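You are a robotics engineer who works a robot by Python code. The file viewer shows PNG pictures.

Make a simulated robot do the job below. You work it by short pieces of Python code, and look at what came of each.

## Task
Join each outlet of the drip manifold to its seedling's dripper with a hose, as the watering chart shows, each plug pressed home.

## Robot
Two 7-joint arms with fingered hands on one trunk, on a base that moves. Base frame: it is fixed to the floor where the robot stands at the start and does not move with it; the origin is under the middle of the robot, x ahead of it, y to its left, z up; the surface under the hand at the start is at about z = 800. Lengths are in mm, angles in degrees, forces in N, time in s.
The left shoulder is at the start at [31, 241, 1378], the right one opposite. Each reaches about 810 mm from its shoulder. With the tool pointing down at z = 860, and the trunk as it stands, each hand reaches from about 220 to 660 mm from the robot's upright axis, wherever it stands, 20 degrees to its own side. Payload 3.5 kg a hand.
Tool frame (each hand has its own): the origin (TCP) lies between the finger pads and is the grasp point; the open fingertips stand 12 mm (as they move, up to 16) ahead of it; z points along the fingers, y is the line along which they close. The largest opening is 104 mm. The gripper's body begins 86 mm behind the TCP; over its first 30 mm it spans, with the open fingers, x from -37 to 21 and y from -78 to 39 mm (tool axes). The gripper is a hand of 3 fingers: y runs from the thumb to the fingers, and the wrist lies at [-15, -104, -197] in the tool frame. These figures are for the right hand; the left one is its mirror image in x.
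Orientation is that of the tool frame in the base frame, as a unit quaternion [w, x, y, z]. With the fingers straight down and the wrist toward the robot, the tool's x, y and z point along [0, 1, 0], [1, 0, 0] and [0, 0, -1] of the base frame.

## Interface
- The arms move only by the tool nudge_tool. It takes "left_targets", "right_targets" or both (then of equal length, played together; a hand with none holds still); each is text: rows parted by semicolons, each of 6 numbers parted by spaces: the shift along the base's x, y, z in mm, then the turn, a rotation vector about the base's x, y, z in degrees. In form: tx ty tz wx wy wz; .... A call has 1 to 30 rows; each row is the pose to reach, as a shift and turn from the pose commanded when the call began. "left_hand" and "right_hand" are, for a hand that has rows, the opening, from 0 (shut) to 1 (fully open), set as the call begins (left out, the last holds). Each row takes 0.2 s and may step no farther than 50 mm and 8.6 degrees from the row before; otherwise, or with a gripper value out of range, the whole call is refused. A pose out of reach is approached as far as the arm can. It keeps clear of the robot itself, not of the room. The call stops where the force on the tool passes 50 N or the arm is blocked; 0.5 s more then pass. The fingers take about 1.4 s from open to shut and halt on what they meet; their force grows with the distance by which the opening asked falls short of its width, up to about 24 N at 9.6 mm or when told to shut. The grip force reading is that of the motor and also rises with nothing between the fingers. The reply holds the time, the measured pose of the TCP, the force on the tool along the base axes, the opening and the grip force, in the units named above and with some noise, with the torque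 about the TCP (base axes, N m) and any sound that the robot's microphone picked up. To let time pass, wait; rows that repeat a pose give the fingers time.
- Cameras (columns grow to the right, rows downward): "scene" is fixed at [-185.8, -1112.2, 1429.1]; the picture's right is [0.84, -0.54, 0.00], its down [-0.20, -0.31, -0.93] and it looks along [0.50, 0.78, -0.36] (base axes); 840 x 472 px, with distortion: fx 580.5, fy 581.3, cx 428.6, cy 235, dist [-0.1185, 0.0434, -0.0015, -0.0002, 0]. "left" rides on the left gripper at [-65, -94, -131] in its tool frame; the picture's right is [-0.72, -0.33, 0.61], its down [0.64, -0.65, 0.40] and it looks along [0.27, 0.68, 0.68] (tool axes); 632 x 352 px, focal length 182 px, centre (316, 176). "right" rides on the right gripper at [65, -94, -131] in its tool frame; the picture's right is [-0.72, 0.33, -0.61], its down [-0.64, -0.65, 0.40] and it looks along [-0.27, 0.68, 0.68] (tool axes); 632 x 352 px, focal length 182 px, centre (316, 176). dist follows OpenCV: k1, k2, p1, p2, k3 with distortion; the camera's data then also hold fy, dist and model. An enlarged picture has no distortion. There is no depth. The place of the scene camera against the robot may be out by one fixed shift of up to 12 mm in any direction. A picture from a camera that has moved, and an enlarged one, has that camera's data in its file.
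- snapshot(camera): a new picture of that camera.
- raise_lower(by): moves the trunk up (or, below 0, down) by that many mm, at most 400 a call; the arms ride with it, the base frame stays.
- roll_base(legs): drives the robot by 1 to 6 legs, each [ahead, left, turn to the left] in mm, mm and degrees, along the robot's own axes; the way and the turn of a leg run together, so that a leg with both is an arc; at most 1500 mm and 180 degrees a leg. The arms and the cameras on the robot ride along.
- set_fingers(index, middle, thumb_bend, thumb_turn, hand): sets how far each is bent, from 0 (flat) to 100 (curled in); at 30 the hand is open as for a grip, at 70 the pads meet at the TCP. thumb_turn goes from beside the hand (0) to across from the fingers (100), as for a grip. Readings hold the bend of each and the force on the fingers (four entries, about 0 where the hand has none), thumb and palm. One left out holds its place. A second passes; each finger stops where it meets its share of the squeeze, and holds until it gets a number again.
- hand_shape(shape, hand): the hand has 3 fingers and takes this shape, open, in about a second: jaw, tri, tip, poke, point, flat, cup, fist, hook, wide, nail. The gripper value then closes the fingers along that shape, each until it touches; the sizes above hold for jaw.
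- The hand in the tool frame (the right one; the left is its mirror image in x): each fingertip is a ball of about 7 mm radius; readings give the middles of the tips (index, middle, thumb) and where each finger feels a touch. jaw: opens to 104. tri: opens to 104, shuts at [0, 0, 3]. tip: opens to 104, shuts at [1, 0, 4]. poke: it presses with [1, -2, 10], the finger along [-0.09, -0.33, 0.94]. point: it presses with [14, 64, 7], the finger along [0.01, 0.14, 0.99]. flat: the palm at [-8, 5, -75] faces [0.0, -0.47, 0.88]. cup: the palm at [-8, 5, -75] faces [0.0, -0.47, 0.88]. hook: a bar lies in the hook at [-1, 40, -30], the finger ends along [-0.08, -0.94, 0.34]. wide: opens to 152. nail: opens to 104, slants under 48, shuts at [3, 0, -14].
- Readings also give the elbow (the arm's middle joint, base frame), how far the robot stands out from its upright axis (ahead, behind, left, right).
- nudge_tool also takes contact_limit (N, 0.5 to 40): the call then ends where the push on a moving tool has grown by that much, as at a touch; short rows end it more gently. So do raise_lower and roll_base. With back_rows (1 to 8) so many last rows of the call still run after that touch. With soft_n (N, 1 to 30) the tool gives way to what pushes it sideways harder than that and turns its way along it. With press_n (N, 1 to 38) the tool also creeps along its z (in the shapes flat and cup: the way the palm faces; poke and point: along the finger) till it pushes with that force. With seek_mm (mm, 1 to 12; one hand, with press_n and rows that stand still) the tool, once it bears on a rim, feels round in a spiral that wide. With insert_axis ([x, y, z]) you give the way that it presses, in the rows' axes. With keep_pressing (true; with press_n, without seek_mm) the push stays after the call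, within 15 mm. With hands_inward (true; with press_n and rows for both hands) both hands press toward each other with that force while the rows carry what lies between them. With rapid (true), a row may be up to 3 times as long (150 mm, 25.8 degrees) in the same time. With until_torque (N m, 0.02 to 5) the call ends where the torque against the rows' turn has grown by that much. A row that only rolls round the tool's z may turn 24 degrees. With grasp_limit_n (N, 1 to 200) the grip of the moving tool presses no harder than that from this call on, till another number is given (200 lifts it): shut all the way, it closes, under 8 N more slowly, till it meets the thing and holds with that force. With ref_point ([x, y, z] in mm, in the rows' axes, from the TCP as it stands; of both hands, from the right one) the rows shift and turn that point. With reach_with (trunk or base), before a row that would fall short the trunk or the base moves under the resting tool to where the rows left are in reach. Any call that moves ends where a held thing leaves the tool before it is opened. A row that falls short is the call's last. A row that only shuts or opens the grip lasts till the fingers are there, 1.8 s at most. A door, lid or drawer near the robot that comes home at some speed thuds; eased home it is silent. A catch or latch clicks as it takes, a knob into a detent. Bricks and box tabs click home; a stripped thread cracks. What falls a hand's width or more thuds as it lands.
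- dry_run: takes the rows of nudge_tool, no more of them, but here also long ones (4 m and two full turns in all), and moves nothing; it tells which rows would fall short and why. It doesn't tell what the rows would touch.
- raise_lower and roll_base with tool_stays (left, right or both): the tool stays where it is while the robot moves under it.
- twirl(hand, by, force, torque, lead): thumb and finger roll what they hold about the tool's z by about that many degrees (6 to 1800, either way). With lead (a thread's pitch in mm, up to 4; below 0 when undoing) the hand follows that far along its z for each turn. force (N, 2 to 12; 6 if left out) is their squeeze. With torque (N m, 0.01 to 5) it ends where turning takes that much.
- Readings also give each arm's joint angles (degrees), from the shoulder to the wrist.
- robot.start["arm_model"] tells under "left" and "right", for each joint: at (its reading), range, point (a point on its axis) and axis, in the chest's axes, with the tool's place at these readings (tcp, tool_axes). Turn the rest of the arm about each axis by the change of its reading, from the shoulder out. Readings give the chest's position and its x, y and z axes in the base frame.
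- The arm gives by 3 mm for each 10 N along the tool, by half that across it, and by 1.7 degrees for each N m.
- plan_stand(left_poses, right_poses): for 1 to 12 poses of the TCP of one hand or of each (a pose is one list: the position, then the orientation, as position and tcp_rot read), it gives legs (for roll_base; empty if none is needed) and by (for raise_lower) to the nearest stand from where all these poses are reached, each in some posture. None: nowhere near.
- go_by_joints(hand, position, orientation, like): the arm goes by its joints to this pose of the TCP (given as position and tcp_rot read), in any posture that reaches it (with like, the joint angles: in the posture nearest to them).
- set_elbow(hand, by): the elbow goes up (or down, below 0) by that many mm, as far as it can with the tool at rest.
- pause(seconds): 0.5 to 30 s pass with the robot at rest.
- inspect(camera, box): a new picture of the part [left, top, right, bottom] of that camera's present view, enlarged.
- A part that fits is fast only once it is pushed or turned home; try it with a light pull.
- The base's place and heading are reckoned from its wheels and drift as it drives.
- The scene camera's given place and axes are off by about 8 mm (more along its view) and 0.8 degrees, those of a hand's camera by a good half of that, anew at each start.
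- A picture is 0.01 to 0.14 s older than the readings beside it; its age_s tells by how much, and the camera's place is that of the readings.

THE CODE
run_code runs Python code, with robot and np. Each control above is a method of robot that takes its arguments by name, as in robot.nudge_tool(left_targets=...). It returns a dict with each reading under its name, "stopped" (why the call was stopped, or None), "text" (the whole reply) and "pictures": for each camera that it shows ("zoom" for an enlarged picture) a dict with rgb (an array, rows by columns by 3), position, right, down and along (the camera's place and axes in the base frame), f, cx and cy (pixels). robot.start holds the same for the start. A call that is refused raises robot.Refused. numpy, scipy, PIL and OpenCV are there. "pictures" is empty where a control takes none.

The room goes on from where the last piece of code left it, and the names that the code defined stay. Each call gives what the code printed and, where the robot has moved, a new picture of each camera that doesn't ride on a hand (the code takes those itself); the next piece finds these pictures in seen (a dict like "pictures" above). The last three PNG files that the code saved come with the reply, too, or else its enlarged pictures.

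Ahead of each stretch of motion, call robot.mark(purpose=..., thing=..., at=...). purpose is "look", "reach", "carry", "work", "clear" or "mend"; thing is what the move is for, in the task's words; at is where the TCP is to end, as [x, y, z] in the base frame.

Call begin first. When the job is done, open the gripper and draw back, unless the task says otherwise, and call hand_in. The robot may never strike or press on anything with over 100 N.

Request:
begin()

```text
The code runs in /workdir/runs/start0.
time_s: 0.0
left_position: [323.3, 348.5, 1095.5]
left_tcp_rot: [-0.001, 0.707, 0.707, 0.0]
left_wrist_force: [-0.1, -0.6, -1.0]
left_ft_torque: [-0.02, -0.04, 0.04]
left_grip_width: 103.6
left_gripper_force: 0.1
left_shape: jaw
left_bend: [30.0, 30.0, 30.0, 97.0]
left_finger forces: [0.1, 0.0, 0.0, 0.0, 0.0, 0.0]
left_fingertips: [[-5.2, 58.0, 2.9], [10.7, 58.6, 4.3], [-0.1, -59.1, 2.1]]
left_joint angles: [-20.1, 48.0, 20.3, 143.0, 41.5, -82.6, 27.3]
left_elbow: [-16.2, 469.9, 1185.8]
right_position: [498.7, 24.1, 1032.1]
right_tcp_rot: [0.0, 0.707, 0.707, 0.0]
right_wrist_force: [-0.5, -0.5, 0.4]
right_ft_torque: [-0.01, 0.06, 0.01]
right_grip_width: 103.6
right_gripper_force: 0.0
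right_shape: jaw
right_bend: [30.0, 30.0, 30.0, 97.0]
right_finger forces: [0.1, 0.0, 0.0, 0.0, 0.1, 0.0]
right_fingertips: [[6.2, 58.2, 3.2], [-10.9, 59.0, 3.6], [0.2, -59.0, 2.0]]
right_joint angles: [43.1, 0.1, -55.0, 85.6, 3.6, -88.0, 54.7]
right_elbow: [239.3, -216.1, 1163.6]
trunk travel left (down, up): [-472.0, 282.0]
robot x, y, heading: [2.8, -5.6, -0.2]
stands out: [575.0, 240.0, 548.0, 305.0]
chest position: [10.9, -0.5, 1378.0]
chest axes: [[0.9995, 0.0, -0.0309], [0.0, 1.0, 0.0], [0.0309, 0.0, 0.9995]]
at 0 s; pictures: scene
```

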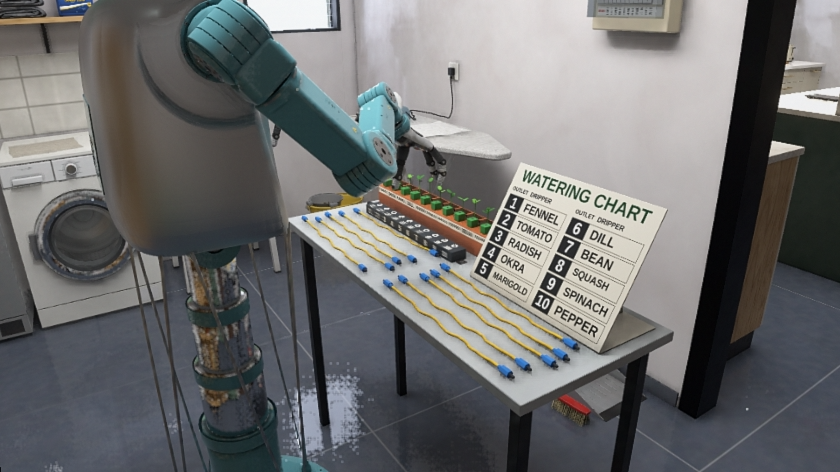

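```python
from PIL import Image
import cv2, json
def save(p,name):
    Image.fromarray(np.asarray(p['rgb']).astype(np.uint8)).save(name)
print(robot.start.keys())
print({k:v for k,v in robot.start['pictures']['scene'].items() if k!='rgb'})
r=robot.inspect(camera='scene',box=[460,150,680,360]); save(r['pictures']['zoom'],'chart.png')
print({k:v for k,v in r['pictures']['zoom'].items() if k!='rgb'}, r['pictures']['zoom']['rgb'].shape)
rl=robot.snapshot(camera='left'); save(rl['pictures']['left'],'l.png')
rr=robot.snapshot(camera='right'); save(rr['pictures']['right'],'r.png')
print({k:v for k,v in rr['pictures']['right'].items() if k!='rgb'})
print(json.dumps(robot.start['arm_model']))
```

```text
dict_keys(['stopped', 'text', 'time_s', 'left_position', 'left_tcp_rot', 'left_wrist_force', 'left_ft_torque', 'left_grip_width', 'left_gripper_force', 'left_shape', 'left_bend', 'left_finger forces', 'left_fingertips', 'left_joint angles', 'left_elbow', 'right_position', 'right_tcp_rot', 'right_wrist_force', 'right_ft_torque', 'right_grip_width', 'right_gripper_force', 'right_shape', 'right_bend', 'right_finger forces', 'right_fingertips', 'right_joint angles', 'right_elbow', 'trunk travel left (down, up)', 'robot x, y, heading', 'stands out', 'chest position', 'chest axes', 'pictures', 'arm_model'])
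{'position': array([ -185.8, -1112.2,  1429.1]), 'right': array([ 0.8426, -0.5385,  0.    ]), 'down': array([-0.1963, -0.3071, -0.9312]), 'along': array([ 0.5015,  0.7847, -0.3644]), 'f': 580.5, 'cx': 428.6, 'cy': 235.0, 'fy': 581.3, 'dist': array([-0.1185,  0.0434, -0.0015, -0.0002,  0.    ]), 'model': 'radial', 'age_s': 0.112}
{'position': array([ -185.8, -1112.2,  1429.1]), 'right': array([ 0.8426, -0.5385,  0.    ]), 'down': array([-0.1963, -0.3071, -0.9312]), 'along': array([ 0.5015,  0.7847, -0.3644]), 'f': 1279.0, 'cx': 100.4, 'cy': 191.0, 'age_s': 0.112} (475, 840, 3)
{'position': array([ 405.5,   87.7, 1161.7]), 'right': array([ 0.3258, -0.7187,  0.6143]), 'down': array([-0.6532, -0.6408, -0.4034]), 'along': array([ 0.6836, -0.2698, -0.6782]), 'f': 181.8, 'cx': 316.0, 'cy': 176.0, 'age_s': 0.02}
{"left": {"at": [-20.14, 48.05, 20.26, 142.96, 41.47, -82.63, 27.26], "range": [[-66.0, 170.0], [-23.0, 147.0], [-147.0, 147.0], [2.0, 144.0], [-164.0, 164.0], [-115.0, 115.0], [-172.0, 172.0]], "point": [[20.0, 173.5, 0.0], [20.0, 240.5, 0.0], [-0.8, 307.8, -56.8], [-21.6, 471.5, -191.6], [65.1, 449.2, -164.1], [210.4, 363.2, -78.5], [244.8, 363.2, -121.4]], "axis": [[0.0, -1.0, 0.0], [0.9388, 0.0, -0.3444], [0.2302, -0.7437, 0.6276], [0.0848, -0.6272, -0.7742], [-0.7677, 0.4542, -0.452], [-0.357, -0.889, -0.2868], [-0.6262, -0.0001, 0.7797]], "slides": [false, false, false, false, false, false, false], "tcp": [320.9, 348.1, -272.5], "tool_axes": [[-0.0001, 1.0, 0.0], [0.9995, 0.0001, 0.0309], [0.0309, 0.0, -0.9995]]}, "right": {"at": [43.08, 0.06, -54.96, 85.55, 3.57, -87.99, 54.72], "range": [[-66.0, 170.0], [-23.0, 147.0], [-147.0, 147.0], [2.0, 144.0], [-164.0, 164.0], [-115.0, 115.0], [-172.0, 172.0]], "point": [[20.0, -173.5, 0.0], [20.0, -240.5, 0.0], [81.8, -240.6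, -66.1], [238.1, -217.3, -209.1], [298.7, -146.4, -201.1], [388.0, 8.1, -137.9], [422.4, 8.1, -180.8]], "axis": [[0.0, -1.0, 0.0], [-0.7304, 0.0, -0.683], [0.683, -0.001, -0.7304], [0.5976, -0.5741, 0.5596], [0.4716, 0.8162, 0.3337], [0.6369, -0.577, 0.5113], [0.6261, 0.0, -0.7798]], "slides": [false, false, false, false, false, false, false], "tcp": [498.4, 23.1, -331.9], "tool_axes": [[-0.0006, 1.0, -0.0005], [0.9995, 0.0006, 0.0307], [0.0307, -0.0004, -0.9995]]}}
at 0 s; pictures: chart.png, l.png, r.png
```

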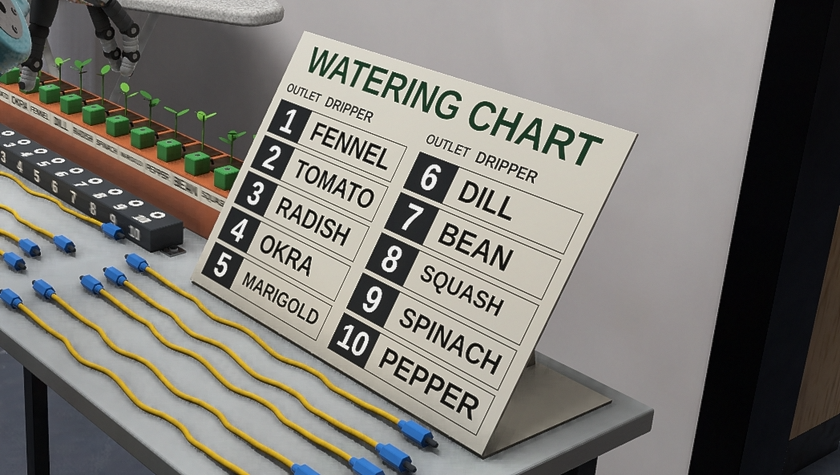

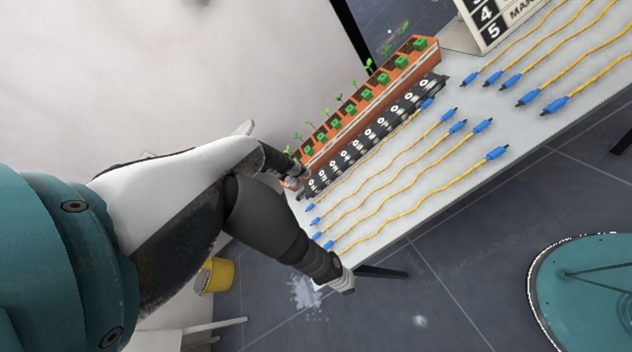

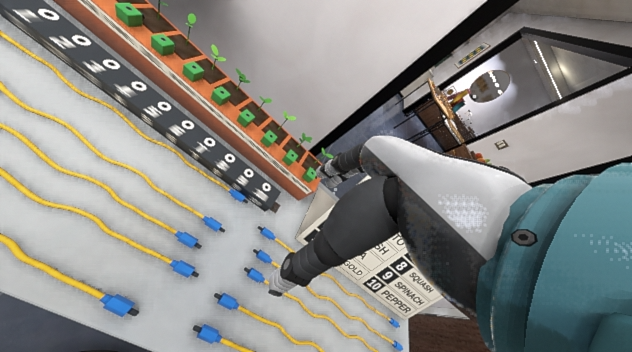

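```python
P={}
def zoom(cam,box,name):
    r=robot.inspect(camera=cam,box=box); p=r['pictures']['zoom']; save(p,name+'.png'); P[name]=p
    return p
P['l0']=rl['pictures']['left'];P['r0']=rr['pictures']['right'];P['s0']=robot.start['pictures']['scene']
zoom('scene',[360,170,500,270],'s1')
zoom('scene',[290,190,430,290],'s2')
zoom('scene',[370,250,590,390],'s3')
```

```text
at 0 s; pictures: s1.png, s2.png, s3.png
```

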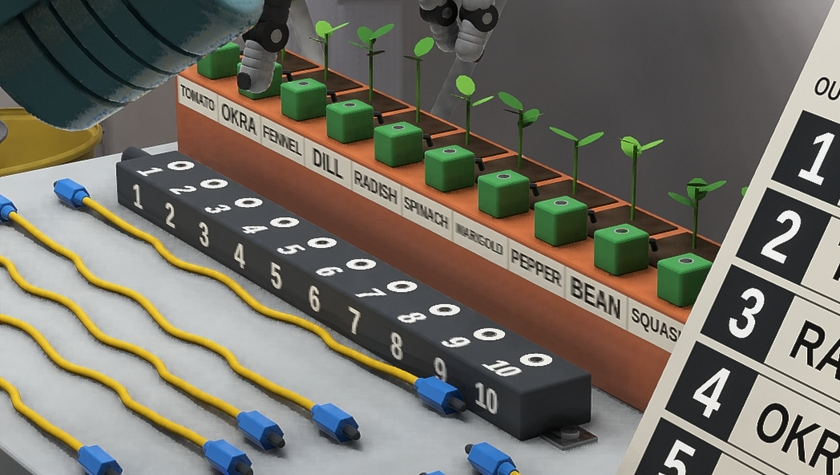

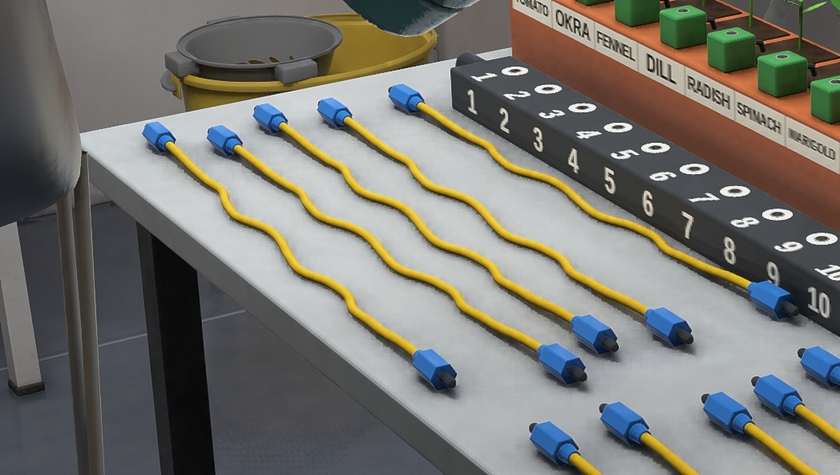

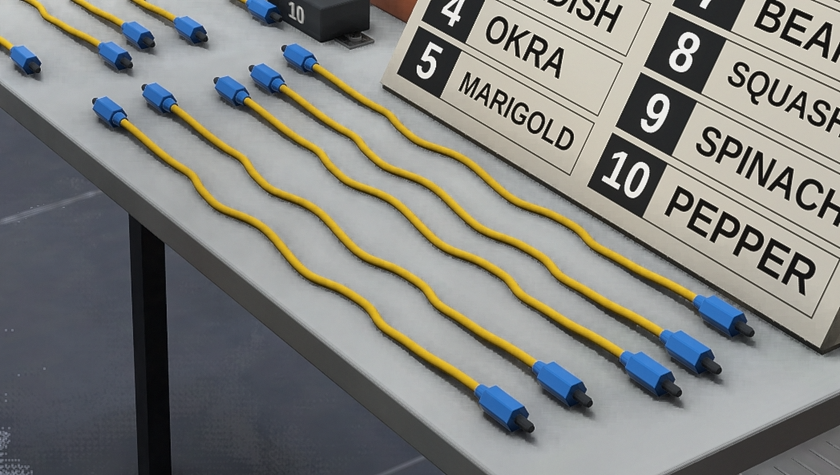

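```python
zoom('right',[0,0,180,110],'r1')
zoom('right',[150,70,340,220],'r2')
zoom('right',[80,200,300,352],'r3')
```

```text
at 0 s; pictures: r1.png, r2.png, r3.png
```

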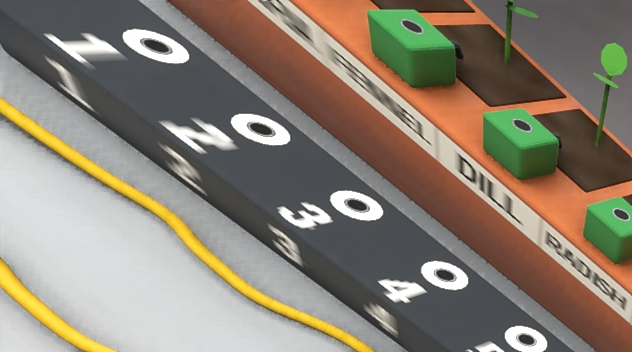

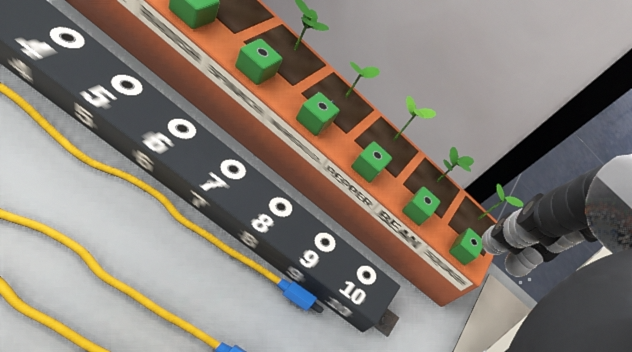

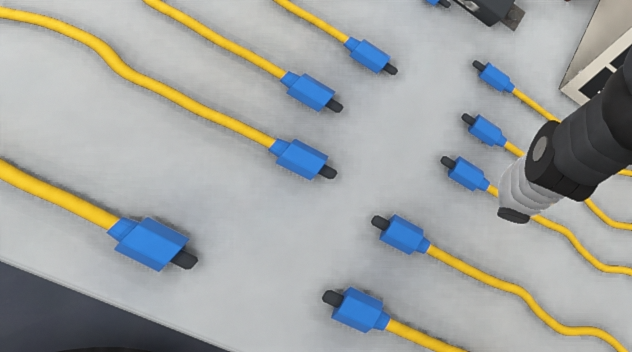

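```python
zoom('left',[280,100,400,210],'l1')
zoom('left',[350,20,480,130],'l2')
zoom('left',[420,50,590,170],'l3')
```

```text
at 0 s; pictures: l1.png, l2.png, l3.png
```

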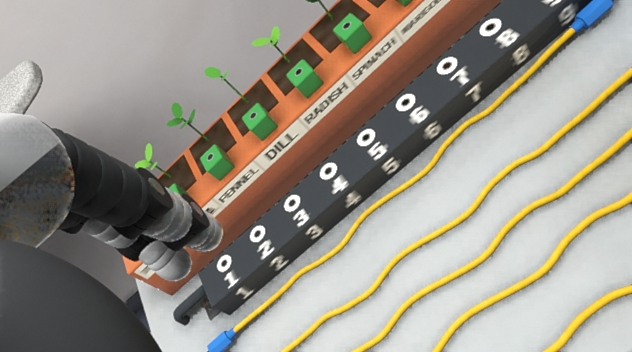

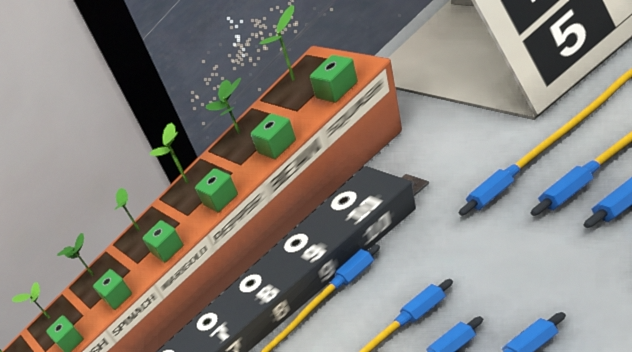

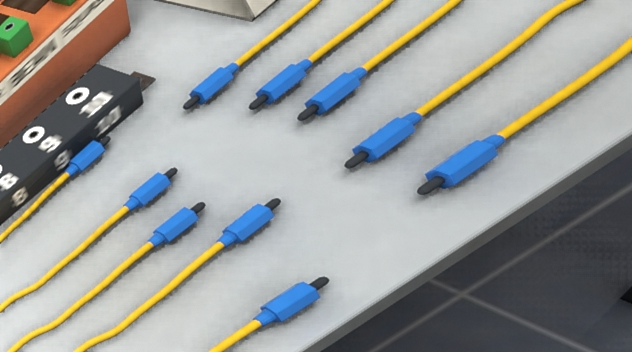

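```python
from scipy.spatial.transform import Rotation as Rot
from scipy.optimize import least_squares
def ray(p,u,v):
    if 'dist' in p and p['dist'] is not None:
        K=np.array([[p['f'],0,p['cx']],[0,p.get('fy',p['f']),p['cy']],[0,0,1]])
        x,y=cv2.undistortPoints(np.array([[[u,v]]],float),K,np.array(p['dist']))[0,0]
    else:
        x=(u-p['cx'])/p['f'];y=(v-p['cy'])/p['f']
    d=x*np.array(p['right'])+y*np.array(p['down'])+np.array(p['along'])
    return np.array(p['position'],float),d/np.linalg.norm(d)
def tri(obs):
    A=np.zeros((3,3));b=np.zeros(3)
    rs=[ray(P[n],u,v) for n,u,v in obs]
    for o,d in rs:
        M=np.eye(3)-np.outer(d,d);A+=M;b+=M@o
    X=np.linalg.solve(A,b)
    return X,[np.linalg.norm(np.cross(X-o,d)) for o,d in rs]
def onz(p,u,v,z):
    o,d=ray(p,u,v);return o+d*(z-o[2])/d[2]
OBS={}
def add(n,d):
    for k,(u,v) in d.items(): OBS.setdefault(k,[]).append((n,u,v))
add('s1',dict(o1=(181,165),o2=(213,184),o3=(248,203),o4=(284,222),o5=(321,243),o6=(361,264),o7=(401,287),o8=(443,310),o9=(488,334),o10=(536,360),d3=(304,84),d4=(351,104),d5=(399,127),d6=(450,150),d7=(504,176),d8=(561,202),d9=(622,231),d10=(686,261)))
add('r1',dict(o1=(156,46),o2=(260,129),o3=(356,205),o4=(444,275),o5=(526,339),d3=(411,26),d4=(522,126),d5=(621,214)))
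add('r2',dict(o4=(67,37),o5=(126,85),o6=(181,129),o7=(232,169),o8=(280,207),o9=(324,242),o10=(366,274),d6=(262,51),d7=(322,104),d8=(377,153),d9=(427,199),d10=(473,240)))
add('l1',dict(o1=(224,263),o2=(257,234),o3=(292,203),o4=(328,171),o5=(366,137),o6=(405,102),o7=(446,65),o8=(490,27),d3=(211,156),d4=(254,114),d5=(299,71),d6=(347,26)))
add('l2',dict(o7=(207,322),o8=(250,284),o9=(296,243),o10=(343,201),d6=(109,282),d7=(160,232),d8=(213,180),d9=(271,125),d10=(331,66),d5=(60,327)))
for k,o in OBS.items():
    X,e=tri(o); X2,e2=tri([a for a in o if a[0][0]!='s'])
    print(k,X.round(1),np.round(e,1),X2.round(1),np.round(e2,1))
print({k:v for k,v in P['l0'].items() if k!='rgb'})
```

```text
o1 [623.5 459.2 834.9] [11.7  7.7  6.2] [625.7 466.1 823.1] [2.5 2.5]
o2 [623.6 414.1 834.3] [11.6  7.8  6.1] [626.1 420.2 822.1] [2.7 2.7]
o3 [623.8 367.9 834.3] [11.9  8.   6.3] [626.1 373.1 822.1] [2.7 2.7]
o4 [621.7 320.4 834.2] [13.9  6.2  5.8  6.9] [626.  326.3 820.7] [2.1 1.8 3.9]
o5 [621.5 274.4 834.3] [13.9  5.7  6.4  6.9] [625.8 279.  820.9] [1.8 2.5 4.3]
o6 [624.2 230.3 834.5] [13.   9.3  6.7] [626.5 232.9 821.2] [3.9 3.9]
o7 [624.9 186.5 832. ] [14.2  9.   3.9  4.8] [627.5 186.8 821.8] [5.1 3.1 2. ]
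o8 [624.7 140.7 832. ] [14.6  9.2  4.3  5.1] [628.4 139.9 820.4] [5.3 2.8 2.5]
o9 [624.2  93.2 834.5] [13.7  9.3  7.1] [626.4  92.6 820.7] [3.9 3.9]
o10 [625.5  47.7 833.8] [13.9  9.3  7.2] [627.6  46.  820. ] [3.9 3.9]
d3 [686.2 398.7 895.1] [12.5  8.   5.5] [687.6 402.5 885.7] [2.1 2.1]
d4 [686.3 340.  895.6] [13.4  8.9  5.8] [688.5 343.5 885. ] [2.6 2.6]
d5 [687.1 284.1 893.2] [15.   8.   4.2  4.4] [690.2 285.6 884.2] [3.2 2.  1.2]
d6 [686.9 226.4 892.9] [16.1  7.7  4.8  5.4] [691.3 227.1 882.4] [2.6 2.1 0.6]
d7 [686.3 166.5 895.4] [14.1  8.1  7.1] [689.8 167.2 883.1] [1.6 1.6]
d8 [686.8 109.  895.6] [14.3  8.6  7.1] [691.9 108.2 881.8] [2.2 2.2]
d9 [686.9  50.9 895. ] [14.9  9.1  7.2] [692.4  48.4 880.5] [2.6 2.6]
d10 [687.6  -6.4 894.9] [14.8  9.4  6.9] [692.3 -10.1 881.1] [3.1 3.1]
{'position': array([ 230. ,  283.9, 1226.3]), 'right': array([-0.3265, -0.7199, -0.6126]), 'down': array([-0.653 ,  0.6403, -0.4044]), 'along': array([ 0.6833,  0.268 , -0.6791]), 'f': 181.8, 'cx': 316.0, 'cy': 176.0, 'age_s': 0.039}
at 0 s; pictures: none, as the robot has not moved
```

```python
add('s2',dict(A1r=(450,384),A2r=(579,376),A3r=(611,347),A4r=(685,339),A5r=(792,312)))
add('r3',dict(A1r=(190,262),A2r=(331,174),A3r=(337,108),A4r=(392,71),B1l=(329,298),B2l=(377,222),B3l=(446,162),B4l=(466,119),B5l=(477,66)))
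add('l3',dict(A1r=(324,282),A2r=(276,203),A3r=(201,207),A4r=(173,172),A5r=(106,141),B1l=(423,189),B2l=(350,163),B3l=(303,116),B4l=(254,105),B5l=(188,105)))
add('s3',dict(B1l=(97,102),B2l=(147,89),B3l=(218,81),B4l=(253,69),B5l=(285,49)))
CAM={}  # name of picture-> camera id
def camid(n): return n[0]
def corr(p,c):
    # c: 6-vector, shift in cam axes(mm), rot in cam axes(deg)
    R=np.array([p['right'],p['down'],p['along']],float).T
    U,_,Vt=np.linalg.svd(R);R=U@Vt
    return np.array(p['position'])+R@c[:3], R@Rot.from_rotvec(np.radians(c[3:6])).as_matrix()
def proj(p,c,X):
    o,R=corr(p,c); x=(np.atleast_2d(X)-o)@R
    a=x[:,0]/x[:,2];b=x[:,1]/x[:,2]
    if p.get('dist') is not None:
        k1,k2,p1,p2,k3=p['dist'];r2=a*a+b*b;g=1+k1*r2+k2*r2*r2+k3*r2**3
        a,b=a*g+2*p1*a*b+p2*(r2+2*a*a), b*g+p1*(r2+2*b*b)+2*p2*a*b
    return np.stack([p['f']*a+p['cx'],p.get('fy',p['f'])*b+p['cy']],1)
keys=list(OBS); X0=np.array([tri(OBS[k])[0] for k in keys])
def res(v):
    C={'s':v[0:6],'l':v[6:12],'r':v[12:18]};X=v[18:].reshape(-1,3);r=[]
    for k,x in zip(keys,X):
        for n,u,w in OBS[k]:
            r+=list((proj(P[n],C[n[0]],x)[0]-[u,w])/(1.0 if k[0] in 'od' else 2))
    r+=list(C['s']/np.array([9,9,12,.6,.6,.6]))+list(C['l']/np.array([3,3,4,.35,.35,.35]))+list(C['r']/np.array([3,3,4,.35,.35,.35]))
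    return np.array(r)
s=least_squares(res,np.r_[np.zeros(18),X0.ravel()])
C={'s':s.x[0:6],'l':s.x[6:12],'r':s.x[12:18]}
print({k:v.round(2) for k,v in C.items()}, np.sqrt(np.mean(s.fun[:-18]**2)))
XX=dict(zip(keys,s.x[18:].reshape(-1,3)))
for k in keys: print(k,XX[k].round(1))
```

```text
{'s': array([-8.54, 12.21,  2.56, -0.24,  0.  ,  0.44]), 'l': array([ 1.02, -0.47, -3.52, -0.09,  0.3 , -0.2 ]), 'r': array([ 0.05, -2.57,  1.73,  0.15,  0.1 , -0.18])} 0.4309859568874363
o1 [625.8 464.7 822.2]
o2 [625.6 418.1 822. ]
o3 [625.4 370.8 822.6]
o4 [625.  323.7 823.4]
o5 [624.7 276.8 823.9]
o6 [624.7 230.5 824.2]
o7 [624.6 184.4 824.3]
o8 [624.2 138.1 824.8]
o9 [623.9  91.6 825.3]
o10 [625.   45.6 825.1]
d3 [687.  401.1 885.5]
d4 [686.3 340.8 886.7]
d5 [686.3 282.6 886.8]
d6 [685.8 224.6 887.1]
d7 [685.5 165.7 887.7]
d8 [685.7 107.8 888.2]
d9 [685.7  49.3 888. ]
d10 [686.   -8.4 888.2]
A1r [378.7  78.  802.5]
A2r [439.7  47.3 803.6]
A3r [473.   71.3 803. ]
A4r [511.9  57.7 803.3]
A5r [581.6  57.5 802.3]
B1l [389.5   4.6 803.5]
B2l [430.9   4.5 802.9]
B3l [480.5 -14.8 803.6]
B4l [513.6 -11.2 803.5]
B5l [553.6   5.1 803.5]
at 0 s; pictures: none, as the robot has not moved
```

```python
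zoom('right',[75,275,180,334],'r4')
zoom('scene',[470,330,610,409],'s4')
zoom('left',[280,180,385,260],'l4')
```

```text
at 0 s; pictures: r4.png, s4.png, l4.png
```

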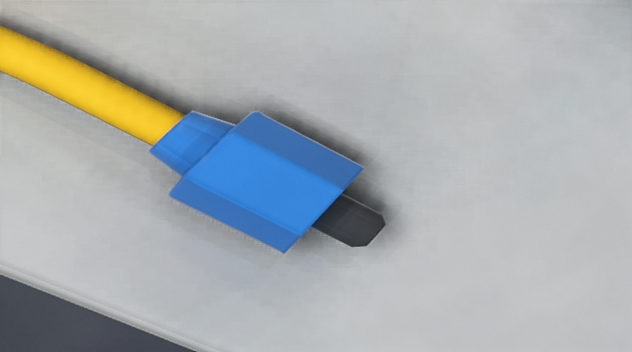

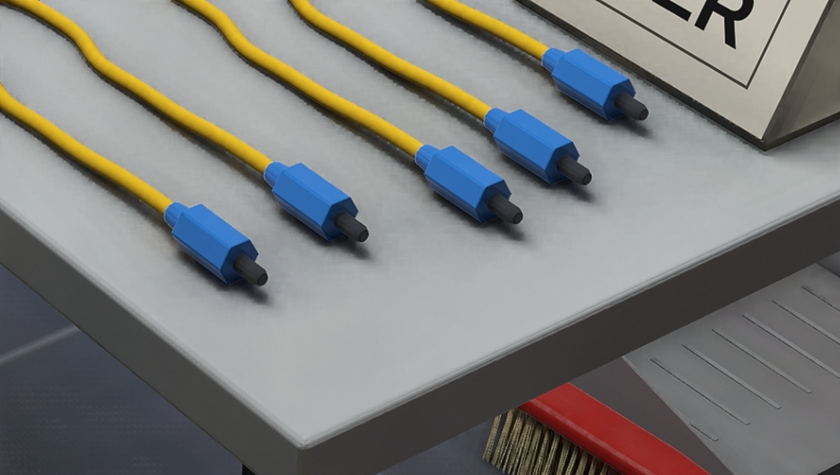

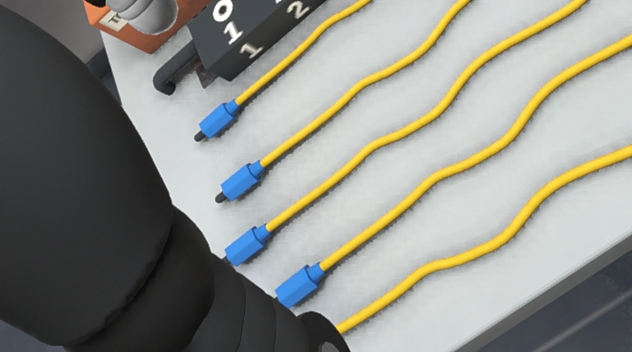

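```python
def cray(p,c,u,v):
    o,R=corr(p,c)
    if p.get('dist') is not None:
        K=np.array([[p['f'],0,p['cx']],[0,p.get('fy',p['f']),p['cy']],[0,0,1]])
        x,y=cv2.undistortPoints(np.array([[[u,v]]],float),K,np.array(p['dist']))[0,0]
    else: x=(u-p['cx'])/p['f'];y=(v-p['cy'])/p['f']
    d=R@np.array([x,y,1.]);return o,d/np.linalg.norm(d)
def cz(n,u,v,z):
    o,d=cray(P[n],C[n[0]],u,v);return o+d*(z-o[2])/d[2]
for uv,z in [((169,195),803),((286,253),803),((364,167),803),((257,111),803),((184,177),811),((303,229),811),((233,125),811),((340,186),811),((359,246),803),((385,222),803),((311,229),803),((343,193),803),((149,151),803),((193,111),803),((180,120),803),((156,143),803)]:
    print(uv,cz('r4',*uv,z).round(1))
def ortho(n,z,xr,yr,s=1.0,p=None,c=None):
    p=P[n] if p is None else p; c=C[n[0]] if c is None else c
    xs=np.arange(xr[1],xr[0],-1/s);ys=np.arange(yr[1],yr[0],-1/s)
    Xg,Yg=np.meshgrid(xs,ys,indexing='ij')
    uv=proj(p,c,np.stack([Xg.ravel(),Yg.ravel(),np.full(Xg.size,z)],1)).astype(np.float32)
    return cv2.remap(np.asarray(p['rgb']).astype(np.uint8),uv[:,0].reshape(Xg.shape),uv[:,1].reshape(Xg.shape),cv2.INTER_LINEAR)
zoom('scene',[280,160,690,420],'s5')
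im=ortho('s5',803,(320,760),(-520,600),1.2);Image.fromarray(im).save('o.png')
for n,l in [('s4',[(260,279),(360,234),(515,215),(584,177),(641,114)]),('s2',[(145,128),(211,134),(256,111),(321,106),(391,92)])]:
    for uv in l: print(n,cz(n,*uv,803).round(1))
for uv in [(199,137),(219,199)]: print(cz('l4',*uv,803).round(1))
```

```text
(169, 195) [372.8 110.9 803. ]
(286, 253) [371.9  87.2 803. ]
(364, 167) [387.3  87.  803. ]
(257, 111) [388.1 110.2 803. ]
(184, 177) [376.5 110.8 811. ]
(303, 229) [376.5  87.9 811. ]
(233, 125) [385.4 111.1 811. ]
(340, 186) [383.9  88.1 811. ]
(359, 246) [376.8  77.3 803. ]
(385, 222) [381.3  76.4 803. ]
(311, 229) [376.2  86.7 803. ]
(343, 193) [382.6  86.7 803. ]
(149, 151) [377.  119.3 803. ]
(193, 111) [384.3 118.9 803. ]
(180, 120) [382.5 119.4 803. ]
(156, 143) [378.3 119.5 803. ]
s4 [ 393.4 -467.2  803. ]
s4 [ 435.  -466.3  803. ]
s4 [ 482.8 -485.5  803. ]
s4 [ 516.3 -482.4  803. ]
s4 [ 558.9 -466.5  803. ]
s2 [391.7 547.2 803. ]
s2 [423.7 511.7 803. ]
s2 [466.7 537.6 803. ]
s2 [507.5 522.4 803. ]
s2 [559.8 522.2 803. ]
[562.1 532.4 803. ]
[509.5 534.5 803. ]
at 0 s; pictures: s5.png, o.png
```

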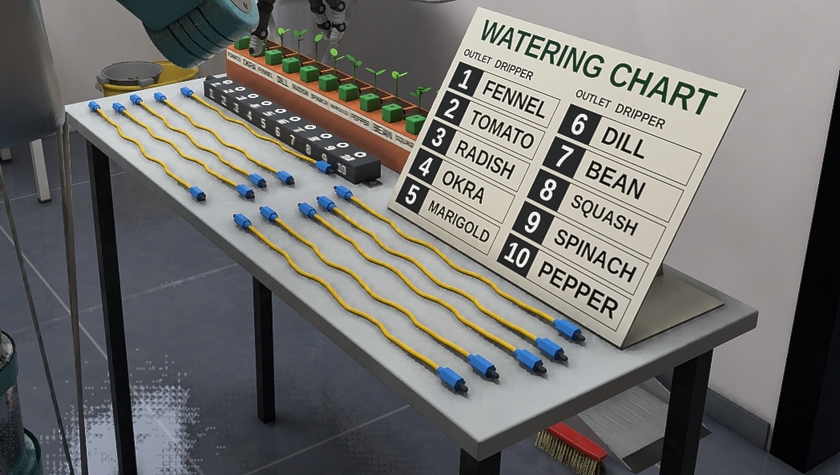

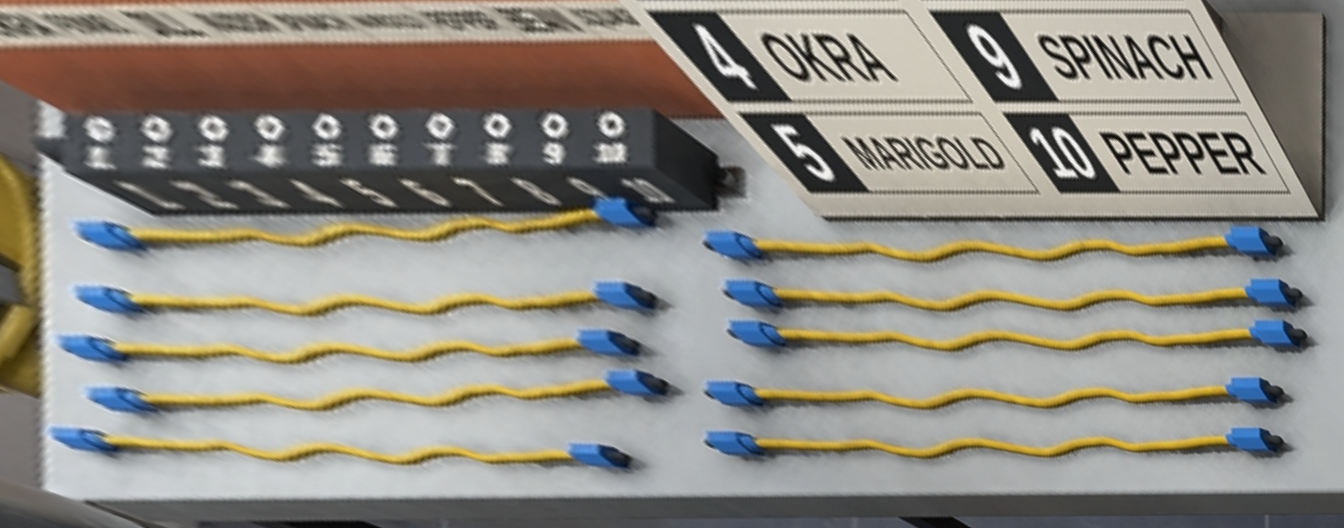

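```python
AM=robot.start['arm_model']
def fk(h,q):
    m=AM[h];R=np.eye(3);t=np.zeros(3);pts=[];axs=[]
    for i in range(7):
        a=np.array(m['axis'][i]);a=a/np.linalg.norm(a);p=np.array(m['point'][i])
        pts.append(R@p+t);axs.append(R@a)
        Ri=Rot.from_rotvec(a*np.radians(q[i]-m['at'][i])).as_matrix()
        t=t+R@(p-Ri@p);R=R@Ri
    T=np.array(m['tool_axes']).T
    return R@np.array(m['tcp'])+t,R@T,np.array(pts),np.array(axs)
def ik(h,pos,R,q0,it=60,null=0.15):
    rg=np.array(AM[h]['range']);mid=rg.mean(1);hw=(rg[:,1]-rg[:,0])/2;q=np.array(q0,float)
    for k in range(it):
        p,Rc,pts,axs=fk(h,q)
        e=np.r_[(pos-p)/200,Rot.from_matrix(R@Rc.T).as_rotvec()]
        J=np.vstack([np.cross(axs,p-pts).T/200,axs.T])
        Ji=J.T@np.linalg.inv(J@J.T+1e-3*np.eye(6))
        g=-((q-mid)/hw)**5
        dq=Ji@e+(np.eye(7)-np.linalg.pinv(J)@J)@g*null*(k<it-4)
        dq*=min(1,0.3/np.abs(dq).max())
        q=np.clip(q+np.degrees(dq),rg[:,0],rg[:,1])
    p,Rc,pts,axs=fk(h,q)
    return q,np.linalg.norm(pos-p),np.degrees(Rot.from_matrix(R@Rc.T).magnitude()),np.minimum(q-rg[:,0],rg[:,1]-q).min(),pts
R0=np.array([[0,1,0],[1,0,0],[0,0,-1.]]).T
def rv(x,y,z): return Rot.from_rotvec(np.radians([x,y,z])).as_matrix()
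SG={'right':1,'left':-1}
def Rpick(h,al,yaw=0): return rv(0,0,yaw)@rv(-al*SG[h],0,0)@R0
def Rins(h,al,yaw): # yaw: tool z heading, toward the other hand
    return rv(0,0,-SG[h]*(90-yaw))@rv(90*SG[h],0,0)@Rpick(h,al)
print(Rpick('right',30).round(2),Rins('right',30,30).round(2),Rins('left',30,30).round(2),sep='\n')
def test(base,cz_,lst):
    ch=np.array([base[0]+10,base[1],cz_]);q={h:AM[h]['at'] for h in AM}
    for h,pos,R in lst:
        qq,ep,er,mg,pts=ik(h,np.array(pos)-ch,R,q[h]);q[h]=qq
        print(h,pos,qq.round(0),round(ep),round(er),'mg',round(mg),'elb',(pts[3]+ch).round(0),'wr',(pts[5]+ch).round(0))
for al in (20,40):
  print('al',al)
  test((80,280),1250,[('right',[380,100,806],Rpick('right',al)),('right',[580,80,806],Rpick('right',al)),('right',[625,324,840],Rins('right',al,30)),('right',[686,400,905],Rins('right',al,30)),
     ('left',[390,525,806],Rpick('left',al)),('left',[560,510,806],Rpick('left',al)),('left',[625,277,840],Rins('left',al,30)),('left',[686,518,905],Rins('left',al,30))])
zoom('right',[250,130,420,310],'r5')
zoom('scene',[385,110,465,190],'s6')
```

```text
[[ 0.    1.    0.  ]
 [ 0.87  0.   -0.5 ]
 [-0.5   0.   -0.87]]
[[ 0.43  0.5   0.75]
 [ 0.25 -0.87  0.43]
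 [ 0.87  0.   -0.5 ]]
[[-0.43  0.5   0.75]
 [ 0.25  0.87 -0.43]
 [-0.87  0.   -0.5 ]]
al 20
right [380, 100, 806] [ -3.  26. -50. 124. -26. -92.  45.] 0 0 mg 20 elb [116. -75. 969.] wr [276. 153. 997.]
right [580, 80, 806] [ 24.  17. -41.  89.  -9. -78.  34.] 0 0 mg 37 elb [250. -32. 991.] wr [476. 133. 997.]
right [625, 324, 840] [ 19. -13. -46.  54. -75. -53. 172.] 0 0 mg 0 elb [223. 129. 984.] wr [408. 319. 893.]
right [686, 400, 905] [ 42. -23. -52.  25. -64. -55. 172.] 74 11 mg 0 elb [ 303.  178. 1062.] wr [489. 346. 937.]
left [390, 525, 806] [-15.  25. -28. 127. -23. -80.  31.] 0 0 mg 17 elb [ 60. 636. 974.] wr [286. 472. 997.]
left [560, 510, 806] [ 15.  16. -30.  95. -12. -76.  25.] 0 0 mg 39 elb [210. 590. 973.] wr [456. 457. 997.]
left [625, 277, 840] [ 14.  -9. -40.  64. -75. -48. 166.] 0 0 mg 6 elb [201. 455. 969.] wr [408. 282. 893.]
left [686, 518, 905] [ 10.   4.  -4.  86. -25. -25. 109.] 0 0 mg 27 elb [189. 540. 958.] wr [469. 523. 958.]
al 40
right [380, 100, 806] [-12.   5. -42. 112. -56. -89.  23.] 0 0 mg 26 elb [ 67.  30. 950.] wr [276. 215. 967.]
right [580, 80, 806] [ 21.   3. -36.  78. -36. -80.  23.] 0 0 mg 26 elb [241.  43. 977.] wr [476. 195. 967.]
right [625, 324, 840] [ 24. -13. -48.  62. -48. -66. 141.] 0 0 mg 10 elb [246. 130. 995.] wr [434. 334. 955.]
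right [686, 400, 905] [ 52. -23. -64.  26. -25. -64. 153.] 72 5 mg 0 elb [ 329.  181. 1095.] wr [ 518.  365. 1002.]
left [390, 525, 806] [-16.  11. -31. 117. -49. -82.  19.] 0 0 mg 27 elb [ 51. 562. 956.] wr [286. 410. 967.]
left [560, 510, 806] [ 15.   5. -31.  86. -38. -79.  19.] 0 0 mg 28 elb [212. 532. 965.] wr [456. 395. 967.]
left [625, 277, 840] [ 19.  -9. -42.  71. -48. -63. 134.] 0 0 mg 14 elb [227. 455. 978.] wr [433. 267. 955.]
left [686, 518, 905] [ 18.  13. -16.  91. -16. -54. 101.] 0 0 mg 36 elb [227. 578. 977.] wr [ 494.  508. 1020.]
at 0 s; pictures: r5.png, s6.png
```

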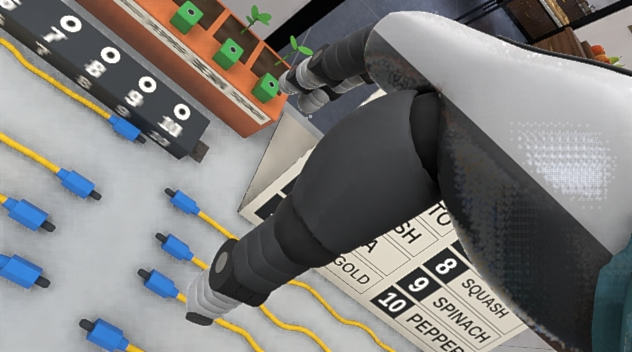

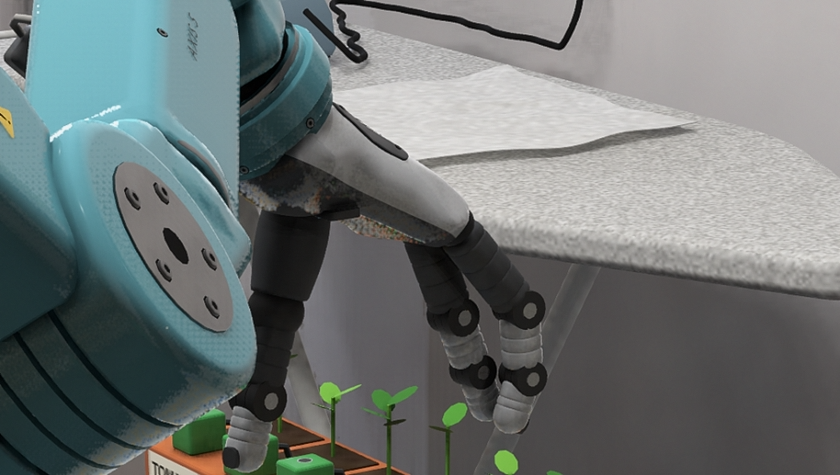

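```python
ST=dict(robot.start)
def q2R(q): return Rot.from_quat([q[1],q[2],q[3],q[0]]).as_matrix()
def R2q(R): q=Rot.from_matrix(R).as_quat();return [q[3],q[0],q[1],q[2]]
def pose(h,r=None):
    r=ST if r is None else r
    return np.array(r[h+'_position'],float),q2R(r[h+'_tcp_rot'])
def rowtxt(p0,Ra,poses):
    return '; '.join(' '.join('%.2f'%v for v in np.r_[np.array(p)-p0,np.degrees(Rot.from_matrix(R@Ra.T).as_rotvec())]) for p,R in poses)
def dry(h,poses,off=(0,0,0)):
    p0,Ra=pose(h)
    r=robot.dry_run(**{h+'_targets':rowtxt(p0,Ra,[(np.array(p)-off,R) for p,R in poses])})
    return r['text']
for off in [(60,280,-120),(120,280,-100)]:
  for yaw in (30,50):
    print(off,yaw)
    print(dry('right',[([512,80,860],Rpick('right',40)),([512,80,803],Rpick('right',40)),([512,120,900],Rpick('right',40)),([600,300,900],Rins('right',40,yaw)),([625,324,840],Rins('right',40,yaw)),([625,418,840],Rins('right',40,yaw))],np.array(off)))
    print(dry('left',[([510,510,860],Rpick('left',40)),([510,510,803],Rpick('left',40)),([512,500,900],Rpick('left',40)),([660,500,950],Rins('left',40,yaw)),([686,518,900],Rins('left',40,yaw)),([686,340,900],Rins('left',40,yaw))],np.array(off)))
pl=robot.plan_stand(left_poses=[[510,510,803]+R2q(Rpick('left',40)),[686,518,900]+R2q(Rins('left',40,40))],right_poses=[[512,80,803]+R2q(Rpick('right',40)),[625,418,840]+R2q(Rins('right',40,40))])
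print(pl['text'])
```

```text
(60, 280, -120) 30
right hand would fall short: row 6 (row 6: the arm would meet the robot's body; short by 59.0 mm and 0.0 degrees; the last pose is in reach with the trunk moved by -150.0 mm; with reach_with the robot looks for a place from which the rows are in reach)
right fingertips at the last pose, as now bent (base frame): [[600.0, 90.0, 962.0], [591.0, 84.0, 948.0], [537.0, 189.0, 958.0]]
left hand would fall short: row 3, 4, 5, 6 (row 3: the arm would meet the other arm; short by 18.0 mm and 0.0 degrees; the last pose is in reach with the trunk moved by -150.0 mm; with reach_with the robot looks for a place from which the rows are in reach)
left fingertips at the last pose, as now bent (base frame): [[660.0, 107.0, 1023.0], [652.0, 113.0, 1010.0], [598.0, 8.0, 1019.0]]
(60, 280, -120) 50
every row is in reach
right fingertips at the last pose, as now bent (base frame): [[614.0, 105.0, 962.0], [608.0, 96.0, 948.0], [521.0, 176.0, 958.0]]
left hand would fall short: row 3, 4, 5, 6 (row 3: the arm would meet the other arm; short by 18.0 mm and 0.0 degrees; another posture of the arm reaches the last pose; with reach_with the robot looks for a place from which the rows are in reach)
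left fingertips at the last pose, as now bent (base frame): [[674.0, 92.0, 1023.0], [669.0, 101.0, 1010.0], [582.0, 20.0, 1019.0]]
(120, 280, -100) 30
right hand would fall short: row 6 (row 6: the arm would meet the robot's body; short by 36.0 mm and 0.0 degrees; the last pose is in reach with the trunk moved by -100.0 mm; with reach_with the robot looks for a place from which the rows are in reach)
right fingertips at the last pose, as now bent (base frame): [[540.0, 90.0, 942.0], [531.0, 84.0, 928.0], [477.0, 189.0, 938.0]]
every row is in reach
left fingertips at the last pose, as now bent (base frame): [[600.0, 107.0, 1003.0], [592.0, 113.0, 990.0], [538.0, 8.0, 999.0]]
(120, 280, -100) 50
every row is in reach
right fingertips at the last pose, as now bent (base frame): [[554.0, 105.0, 942.0], [548.0, 96.0, 928.0], [461.0, 176.0, 938.0]]
every row is in reach
left fingertips at the last pose, as now bent (base frame): [[614.0, 92.0, 1003.0], [609.0, 101.0, 990.0], [522.0, 20.0, 999.0]]
legs: [[75.0, 150.0, 0.0], [0.0, 0.0, 15.0]]
by: -400.0
at 0 s; pictures: scene
```

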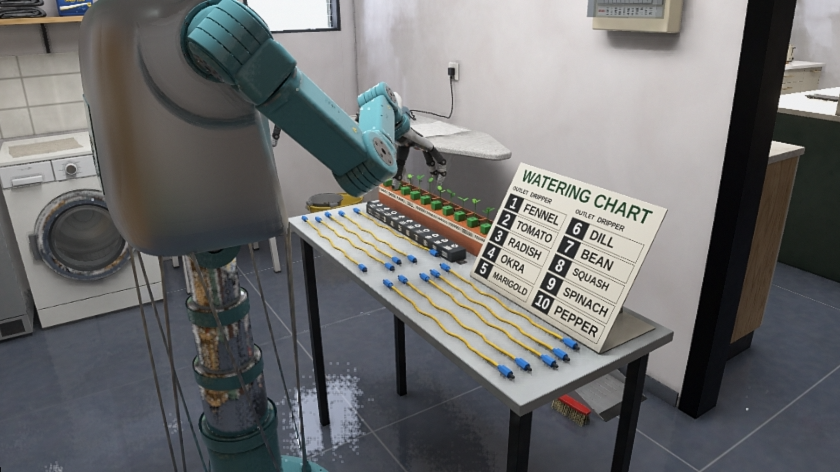

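```python
def upd(r,show=True):
    global ST
    ST=r
    if show:
        print('t',r['time_s'],'stop:',r['stopped'],'base',r.get('robot x, y, heading'))
        for h in ('left','right'):
            print(' ',h,r[h+'_position'],'F',r[h+'_wrist_force'],'w',r[h+'_grip_width'],'g',r[h+'_gripper_force'],'q',np.round(r[h+'_joint angles']).astype(int).tolist())
    return r
robot.mark(purpose='reach',thing='hose plugs',at=[512,80,803])
r=upd(robot.roll_base(legs=[[100,330,0]],tool_stays='right'))
r=upd(robot.raise_lower(by=-100))
r=robot.hand_shape(shape='tip',hand='left');r=upd(robot.hand_shape(shape='tip',hand='right'))
print(r['text'])
```

```text
t 7.4 stop: None base [96.0, 327.7, 0.2]
  left [417.9, 680.4, 1095.9] F [-0.4, 0.7, -0.8] w 103.6 g 0.1 q [-20, 48, 20, 143, 41, -83, 27]
  right [495.4, 26.2, 1031.7] F [-0.3, -0.7, 0.0] w 103.6 g 0.2 q [10, 61, -27, 126, 30, -68, 49]
t 9.2 stop: None base [95.9, 327.7, 0.2]
  left [420.2, 680.0, 989.2] F [0.9, 0.0, 0.1] w 103.6 g 0.2 q [-21, 47, 22, 144, 42, -83, 27]
  right [495.8, 24.6, 933.2] F [-0.2, 0.5, 0.6] w 103.6 g 0.1 q [3, 57, -17, 130, 29, -71, 44]
t 11.2 stop: None base [96.0, 327.7, 0.2]
  left [420.1, 680.7, 988.1] F [0.2, -0.4, -1.0] w 97.8 g 0.0 q [-21, 47, 22, 144, 42, -83, 27]
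  right [496.0, 25.0, 931.6] F [-0.4, 0.4, -0.9] w 98.5 g 0.1 q [3, 57, -17, 130, 29, -71, 44]
time_s: 11.2
left_position: [420.1, 680.7, 988.1]
left_tcp_rot: [-0.009, 0.706, 0.708, -0.012]
left_wrist_force: [0.2, -0.4, -1.0]
left_ft_torque: [0.0, 0.02, -0.01]
left_grip_width: 97.8
left_gripper_force: 0.0
left_shape: tip
left_bend: [31.0, 93.0, 30.0, 97.0]
left_finger forces: [0.1, 0.1, 0.1, 0.1, 0.0, 0.1]
left_fingertips: [[-0.2, 58.4, 1.5], [10.1, -2.8, -47.3], [-0.1, -59.7, 2.0]]
left_joint angles: [-20.6, 47.2, 21.9, 143.8, 42.0, -82.8, 26.6]
left_elbow: [84.3, 800.8, 1087.3]
right_position: [496.0, 25.0, 931.6]
right_tcp_rot: [0.0, 0.706, 0.708, 0.0]
right_wrist_force: [-0.4, 0.4, -0.9]
right_ft_torque: [0.0, -0.01, -0.02]
right_grip_width: 98.5
right_gripper_force: 0.1
right_shape: tip
right_bend: [31.0, 90.0, 30.0, 97.0]
right_finger forces: [0.0, 0.1, 0.1, 0.0, 0.0, 0.0]
right_fingertips: [[1.6, 58.5, 2.9], [-9.8, -3.2, -42.4], [0.2, -59.0, 2.0]]
right_joint angles: [3.3, 57.2, -17.1, 129.7, 28.6, -70.7, 44.3]
right_elbow: [169.3, -155.2, 1104.8]
trunk travel left (down, up): [-373.0, 381.0]
robot x, y, heading: [96.0, 327.7, 0.2]
stands out: [466.0, 240.0, 546.0, 567.0]
chest position: [124.8, 330.3, 1277.7]
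chest axes: [[0.9971, 0.0031, -0.0765], [-0.0031, 1.0, 0.0], [0.0765, 0.0002, 0.9971]]
at 11 s; pictures: scene
```

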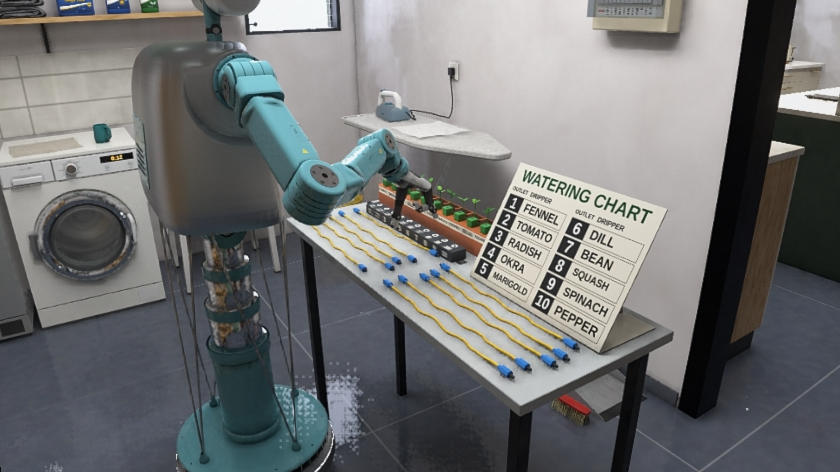

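```python
from scipy.interpolate import CubicSpline, PchipInterpolator
from scipy.spatial.transform import Slerp, RotationSpline
HS=('left','right')
def plan(ways,step=38,ang=7.0,nmin=2):
    # ways: {hand:[(p,R),...]} ; returns {hand:[poses]} smooth, same length
    cur={};need=nmin
    for h,w in ways.items():
        pts=[pose(h)]+[(np.array(p,float),R) for p,R in w]
        d=[max(np.linalg.norm(b[0]-a[0])/step,np.degrees(Rot.from_matrix(b[1]@a[1].T).magnitude())/ang,1e-3) for a,b in zip(pts[:-1],pts[1:])]
        t=np.r_[0,np.cumsum(d)]
        cur[h]=(t,PchipInterpolator(t,np.array([p for p,_ in pts])),Slerp(t,Rot.from_matrix(np.array([R for _,R in pts]))))
        need=max(need,int(np.ceil(t[-1]*1.15))+1)
    while True:
        u=np.arange(1,need+1)/need
        e=min(0.3,2.0/need); 
        s=np.where(u<e,u*u/(2*e),np.where(u>1-e,1-e-(1-u)**2/(2*e),u-e/2))/(1-e)
        out={};ok=True
        for h,(t,fp,fr) in cur.items():
            tt=np.clip(s*t[-1],0,t[-1]);out[h]=list(zip(fp(tt),fr(tt).as_matrix()))
            seq=[pose(h)]+out[h]
            for a,b in zip(seq[:-1],seq[1:]):
                if np.linalg.norm(b[0]-a[0])>48 or np.degrees(Rot.from_matrix(b[1]@a[1].T).magnitude())>8.3: ok=False
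        if ok: return out
        need+=1
def args(rows,lo=0,hi=None,base=None):
    return {h+'_targets':rowtxt(*(pose(h) if base is None else base[h]),w[lo:hi]) for h,w in rows.items()}
def move(ways,grip={},step=38,ang=7.0,nmin=2,check=True,show=True,**kw):
    rows=plan(ways,step,ang,nmin);n=len(next(iter(rows.values())))
    if n>30: raise Exception('too many rows %d'%n)
    a=args(rows)
    if check:
        t=robot.dry_run(**a)['text']
        if 'fall short' in t: print(t); raise Exception('dry run short')
    for h,g in grip.items(): a[h+'_hand']=g
    return upd(robot.nudge_tool(**a,**kw),show)
def snap(cam,name,box=None,sv=True):
    r=robot.snapshot(camera=cam) if box is None else robot.inspect(camera=cam,box=[int(round(b)) for b in box])
    p=r['pictures'][cam if box is None else 'zoom'];p['cam']=cam;p['st']={k:v for k,v in ST.items() if k not in('pictures','text')};P[name]=p
    if sv: save(p,name+'.png')
    return p
snap('right','r10',sv=False);snap('left','l10',sv=False)
AL=40
robot.mark(purpose='reach',thing='hose plugs',at=[512,81,803])
r=move({'right':[([512,81,855],Rpick('right',AL))],'left':[([509,510,855],Rpick('left',AL))]},grip={'left':0.27,'right':0.27})
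print(r['left_fingertips'],r['right_fingertips'])
snap('right','r11');snap('left','l11')
```

```text
t 15.3 stop: None base [96.0, 327.7, 0.2]
  left [423.8, 676.6, 982.3] F [-0.2, -0.3, -0.3] w 60.5 g 0.1 q [-19, 48, 18, 144, 39, -83, 28]
  right [498.5, 32.4, 921.7] F [-0.1, -0.4, 0.7] w 57.6 g 0.1 q [8, 53, -23, 129, 20, -77, 43]
[[-0.1, 33.3, 3.9], [10.1, -2.8, -47.3], [0.1, -40.8, 3.5]] [[0.7, 32.6, 3.7], [-8.7, -3.7, -47.6], [0.3, -39.8, 3.2]]
at 16 s; pictures: scene, r11.png, l11.png
```

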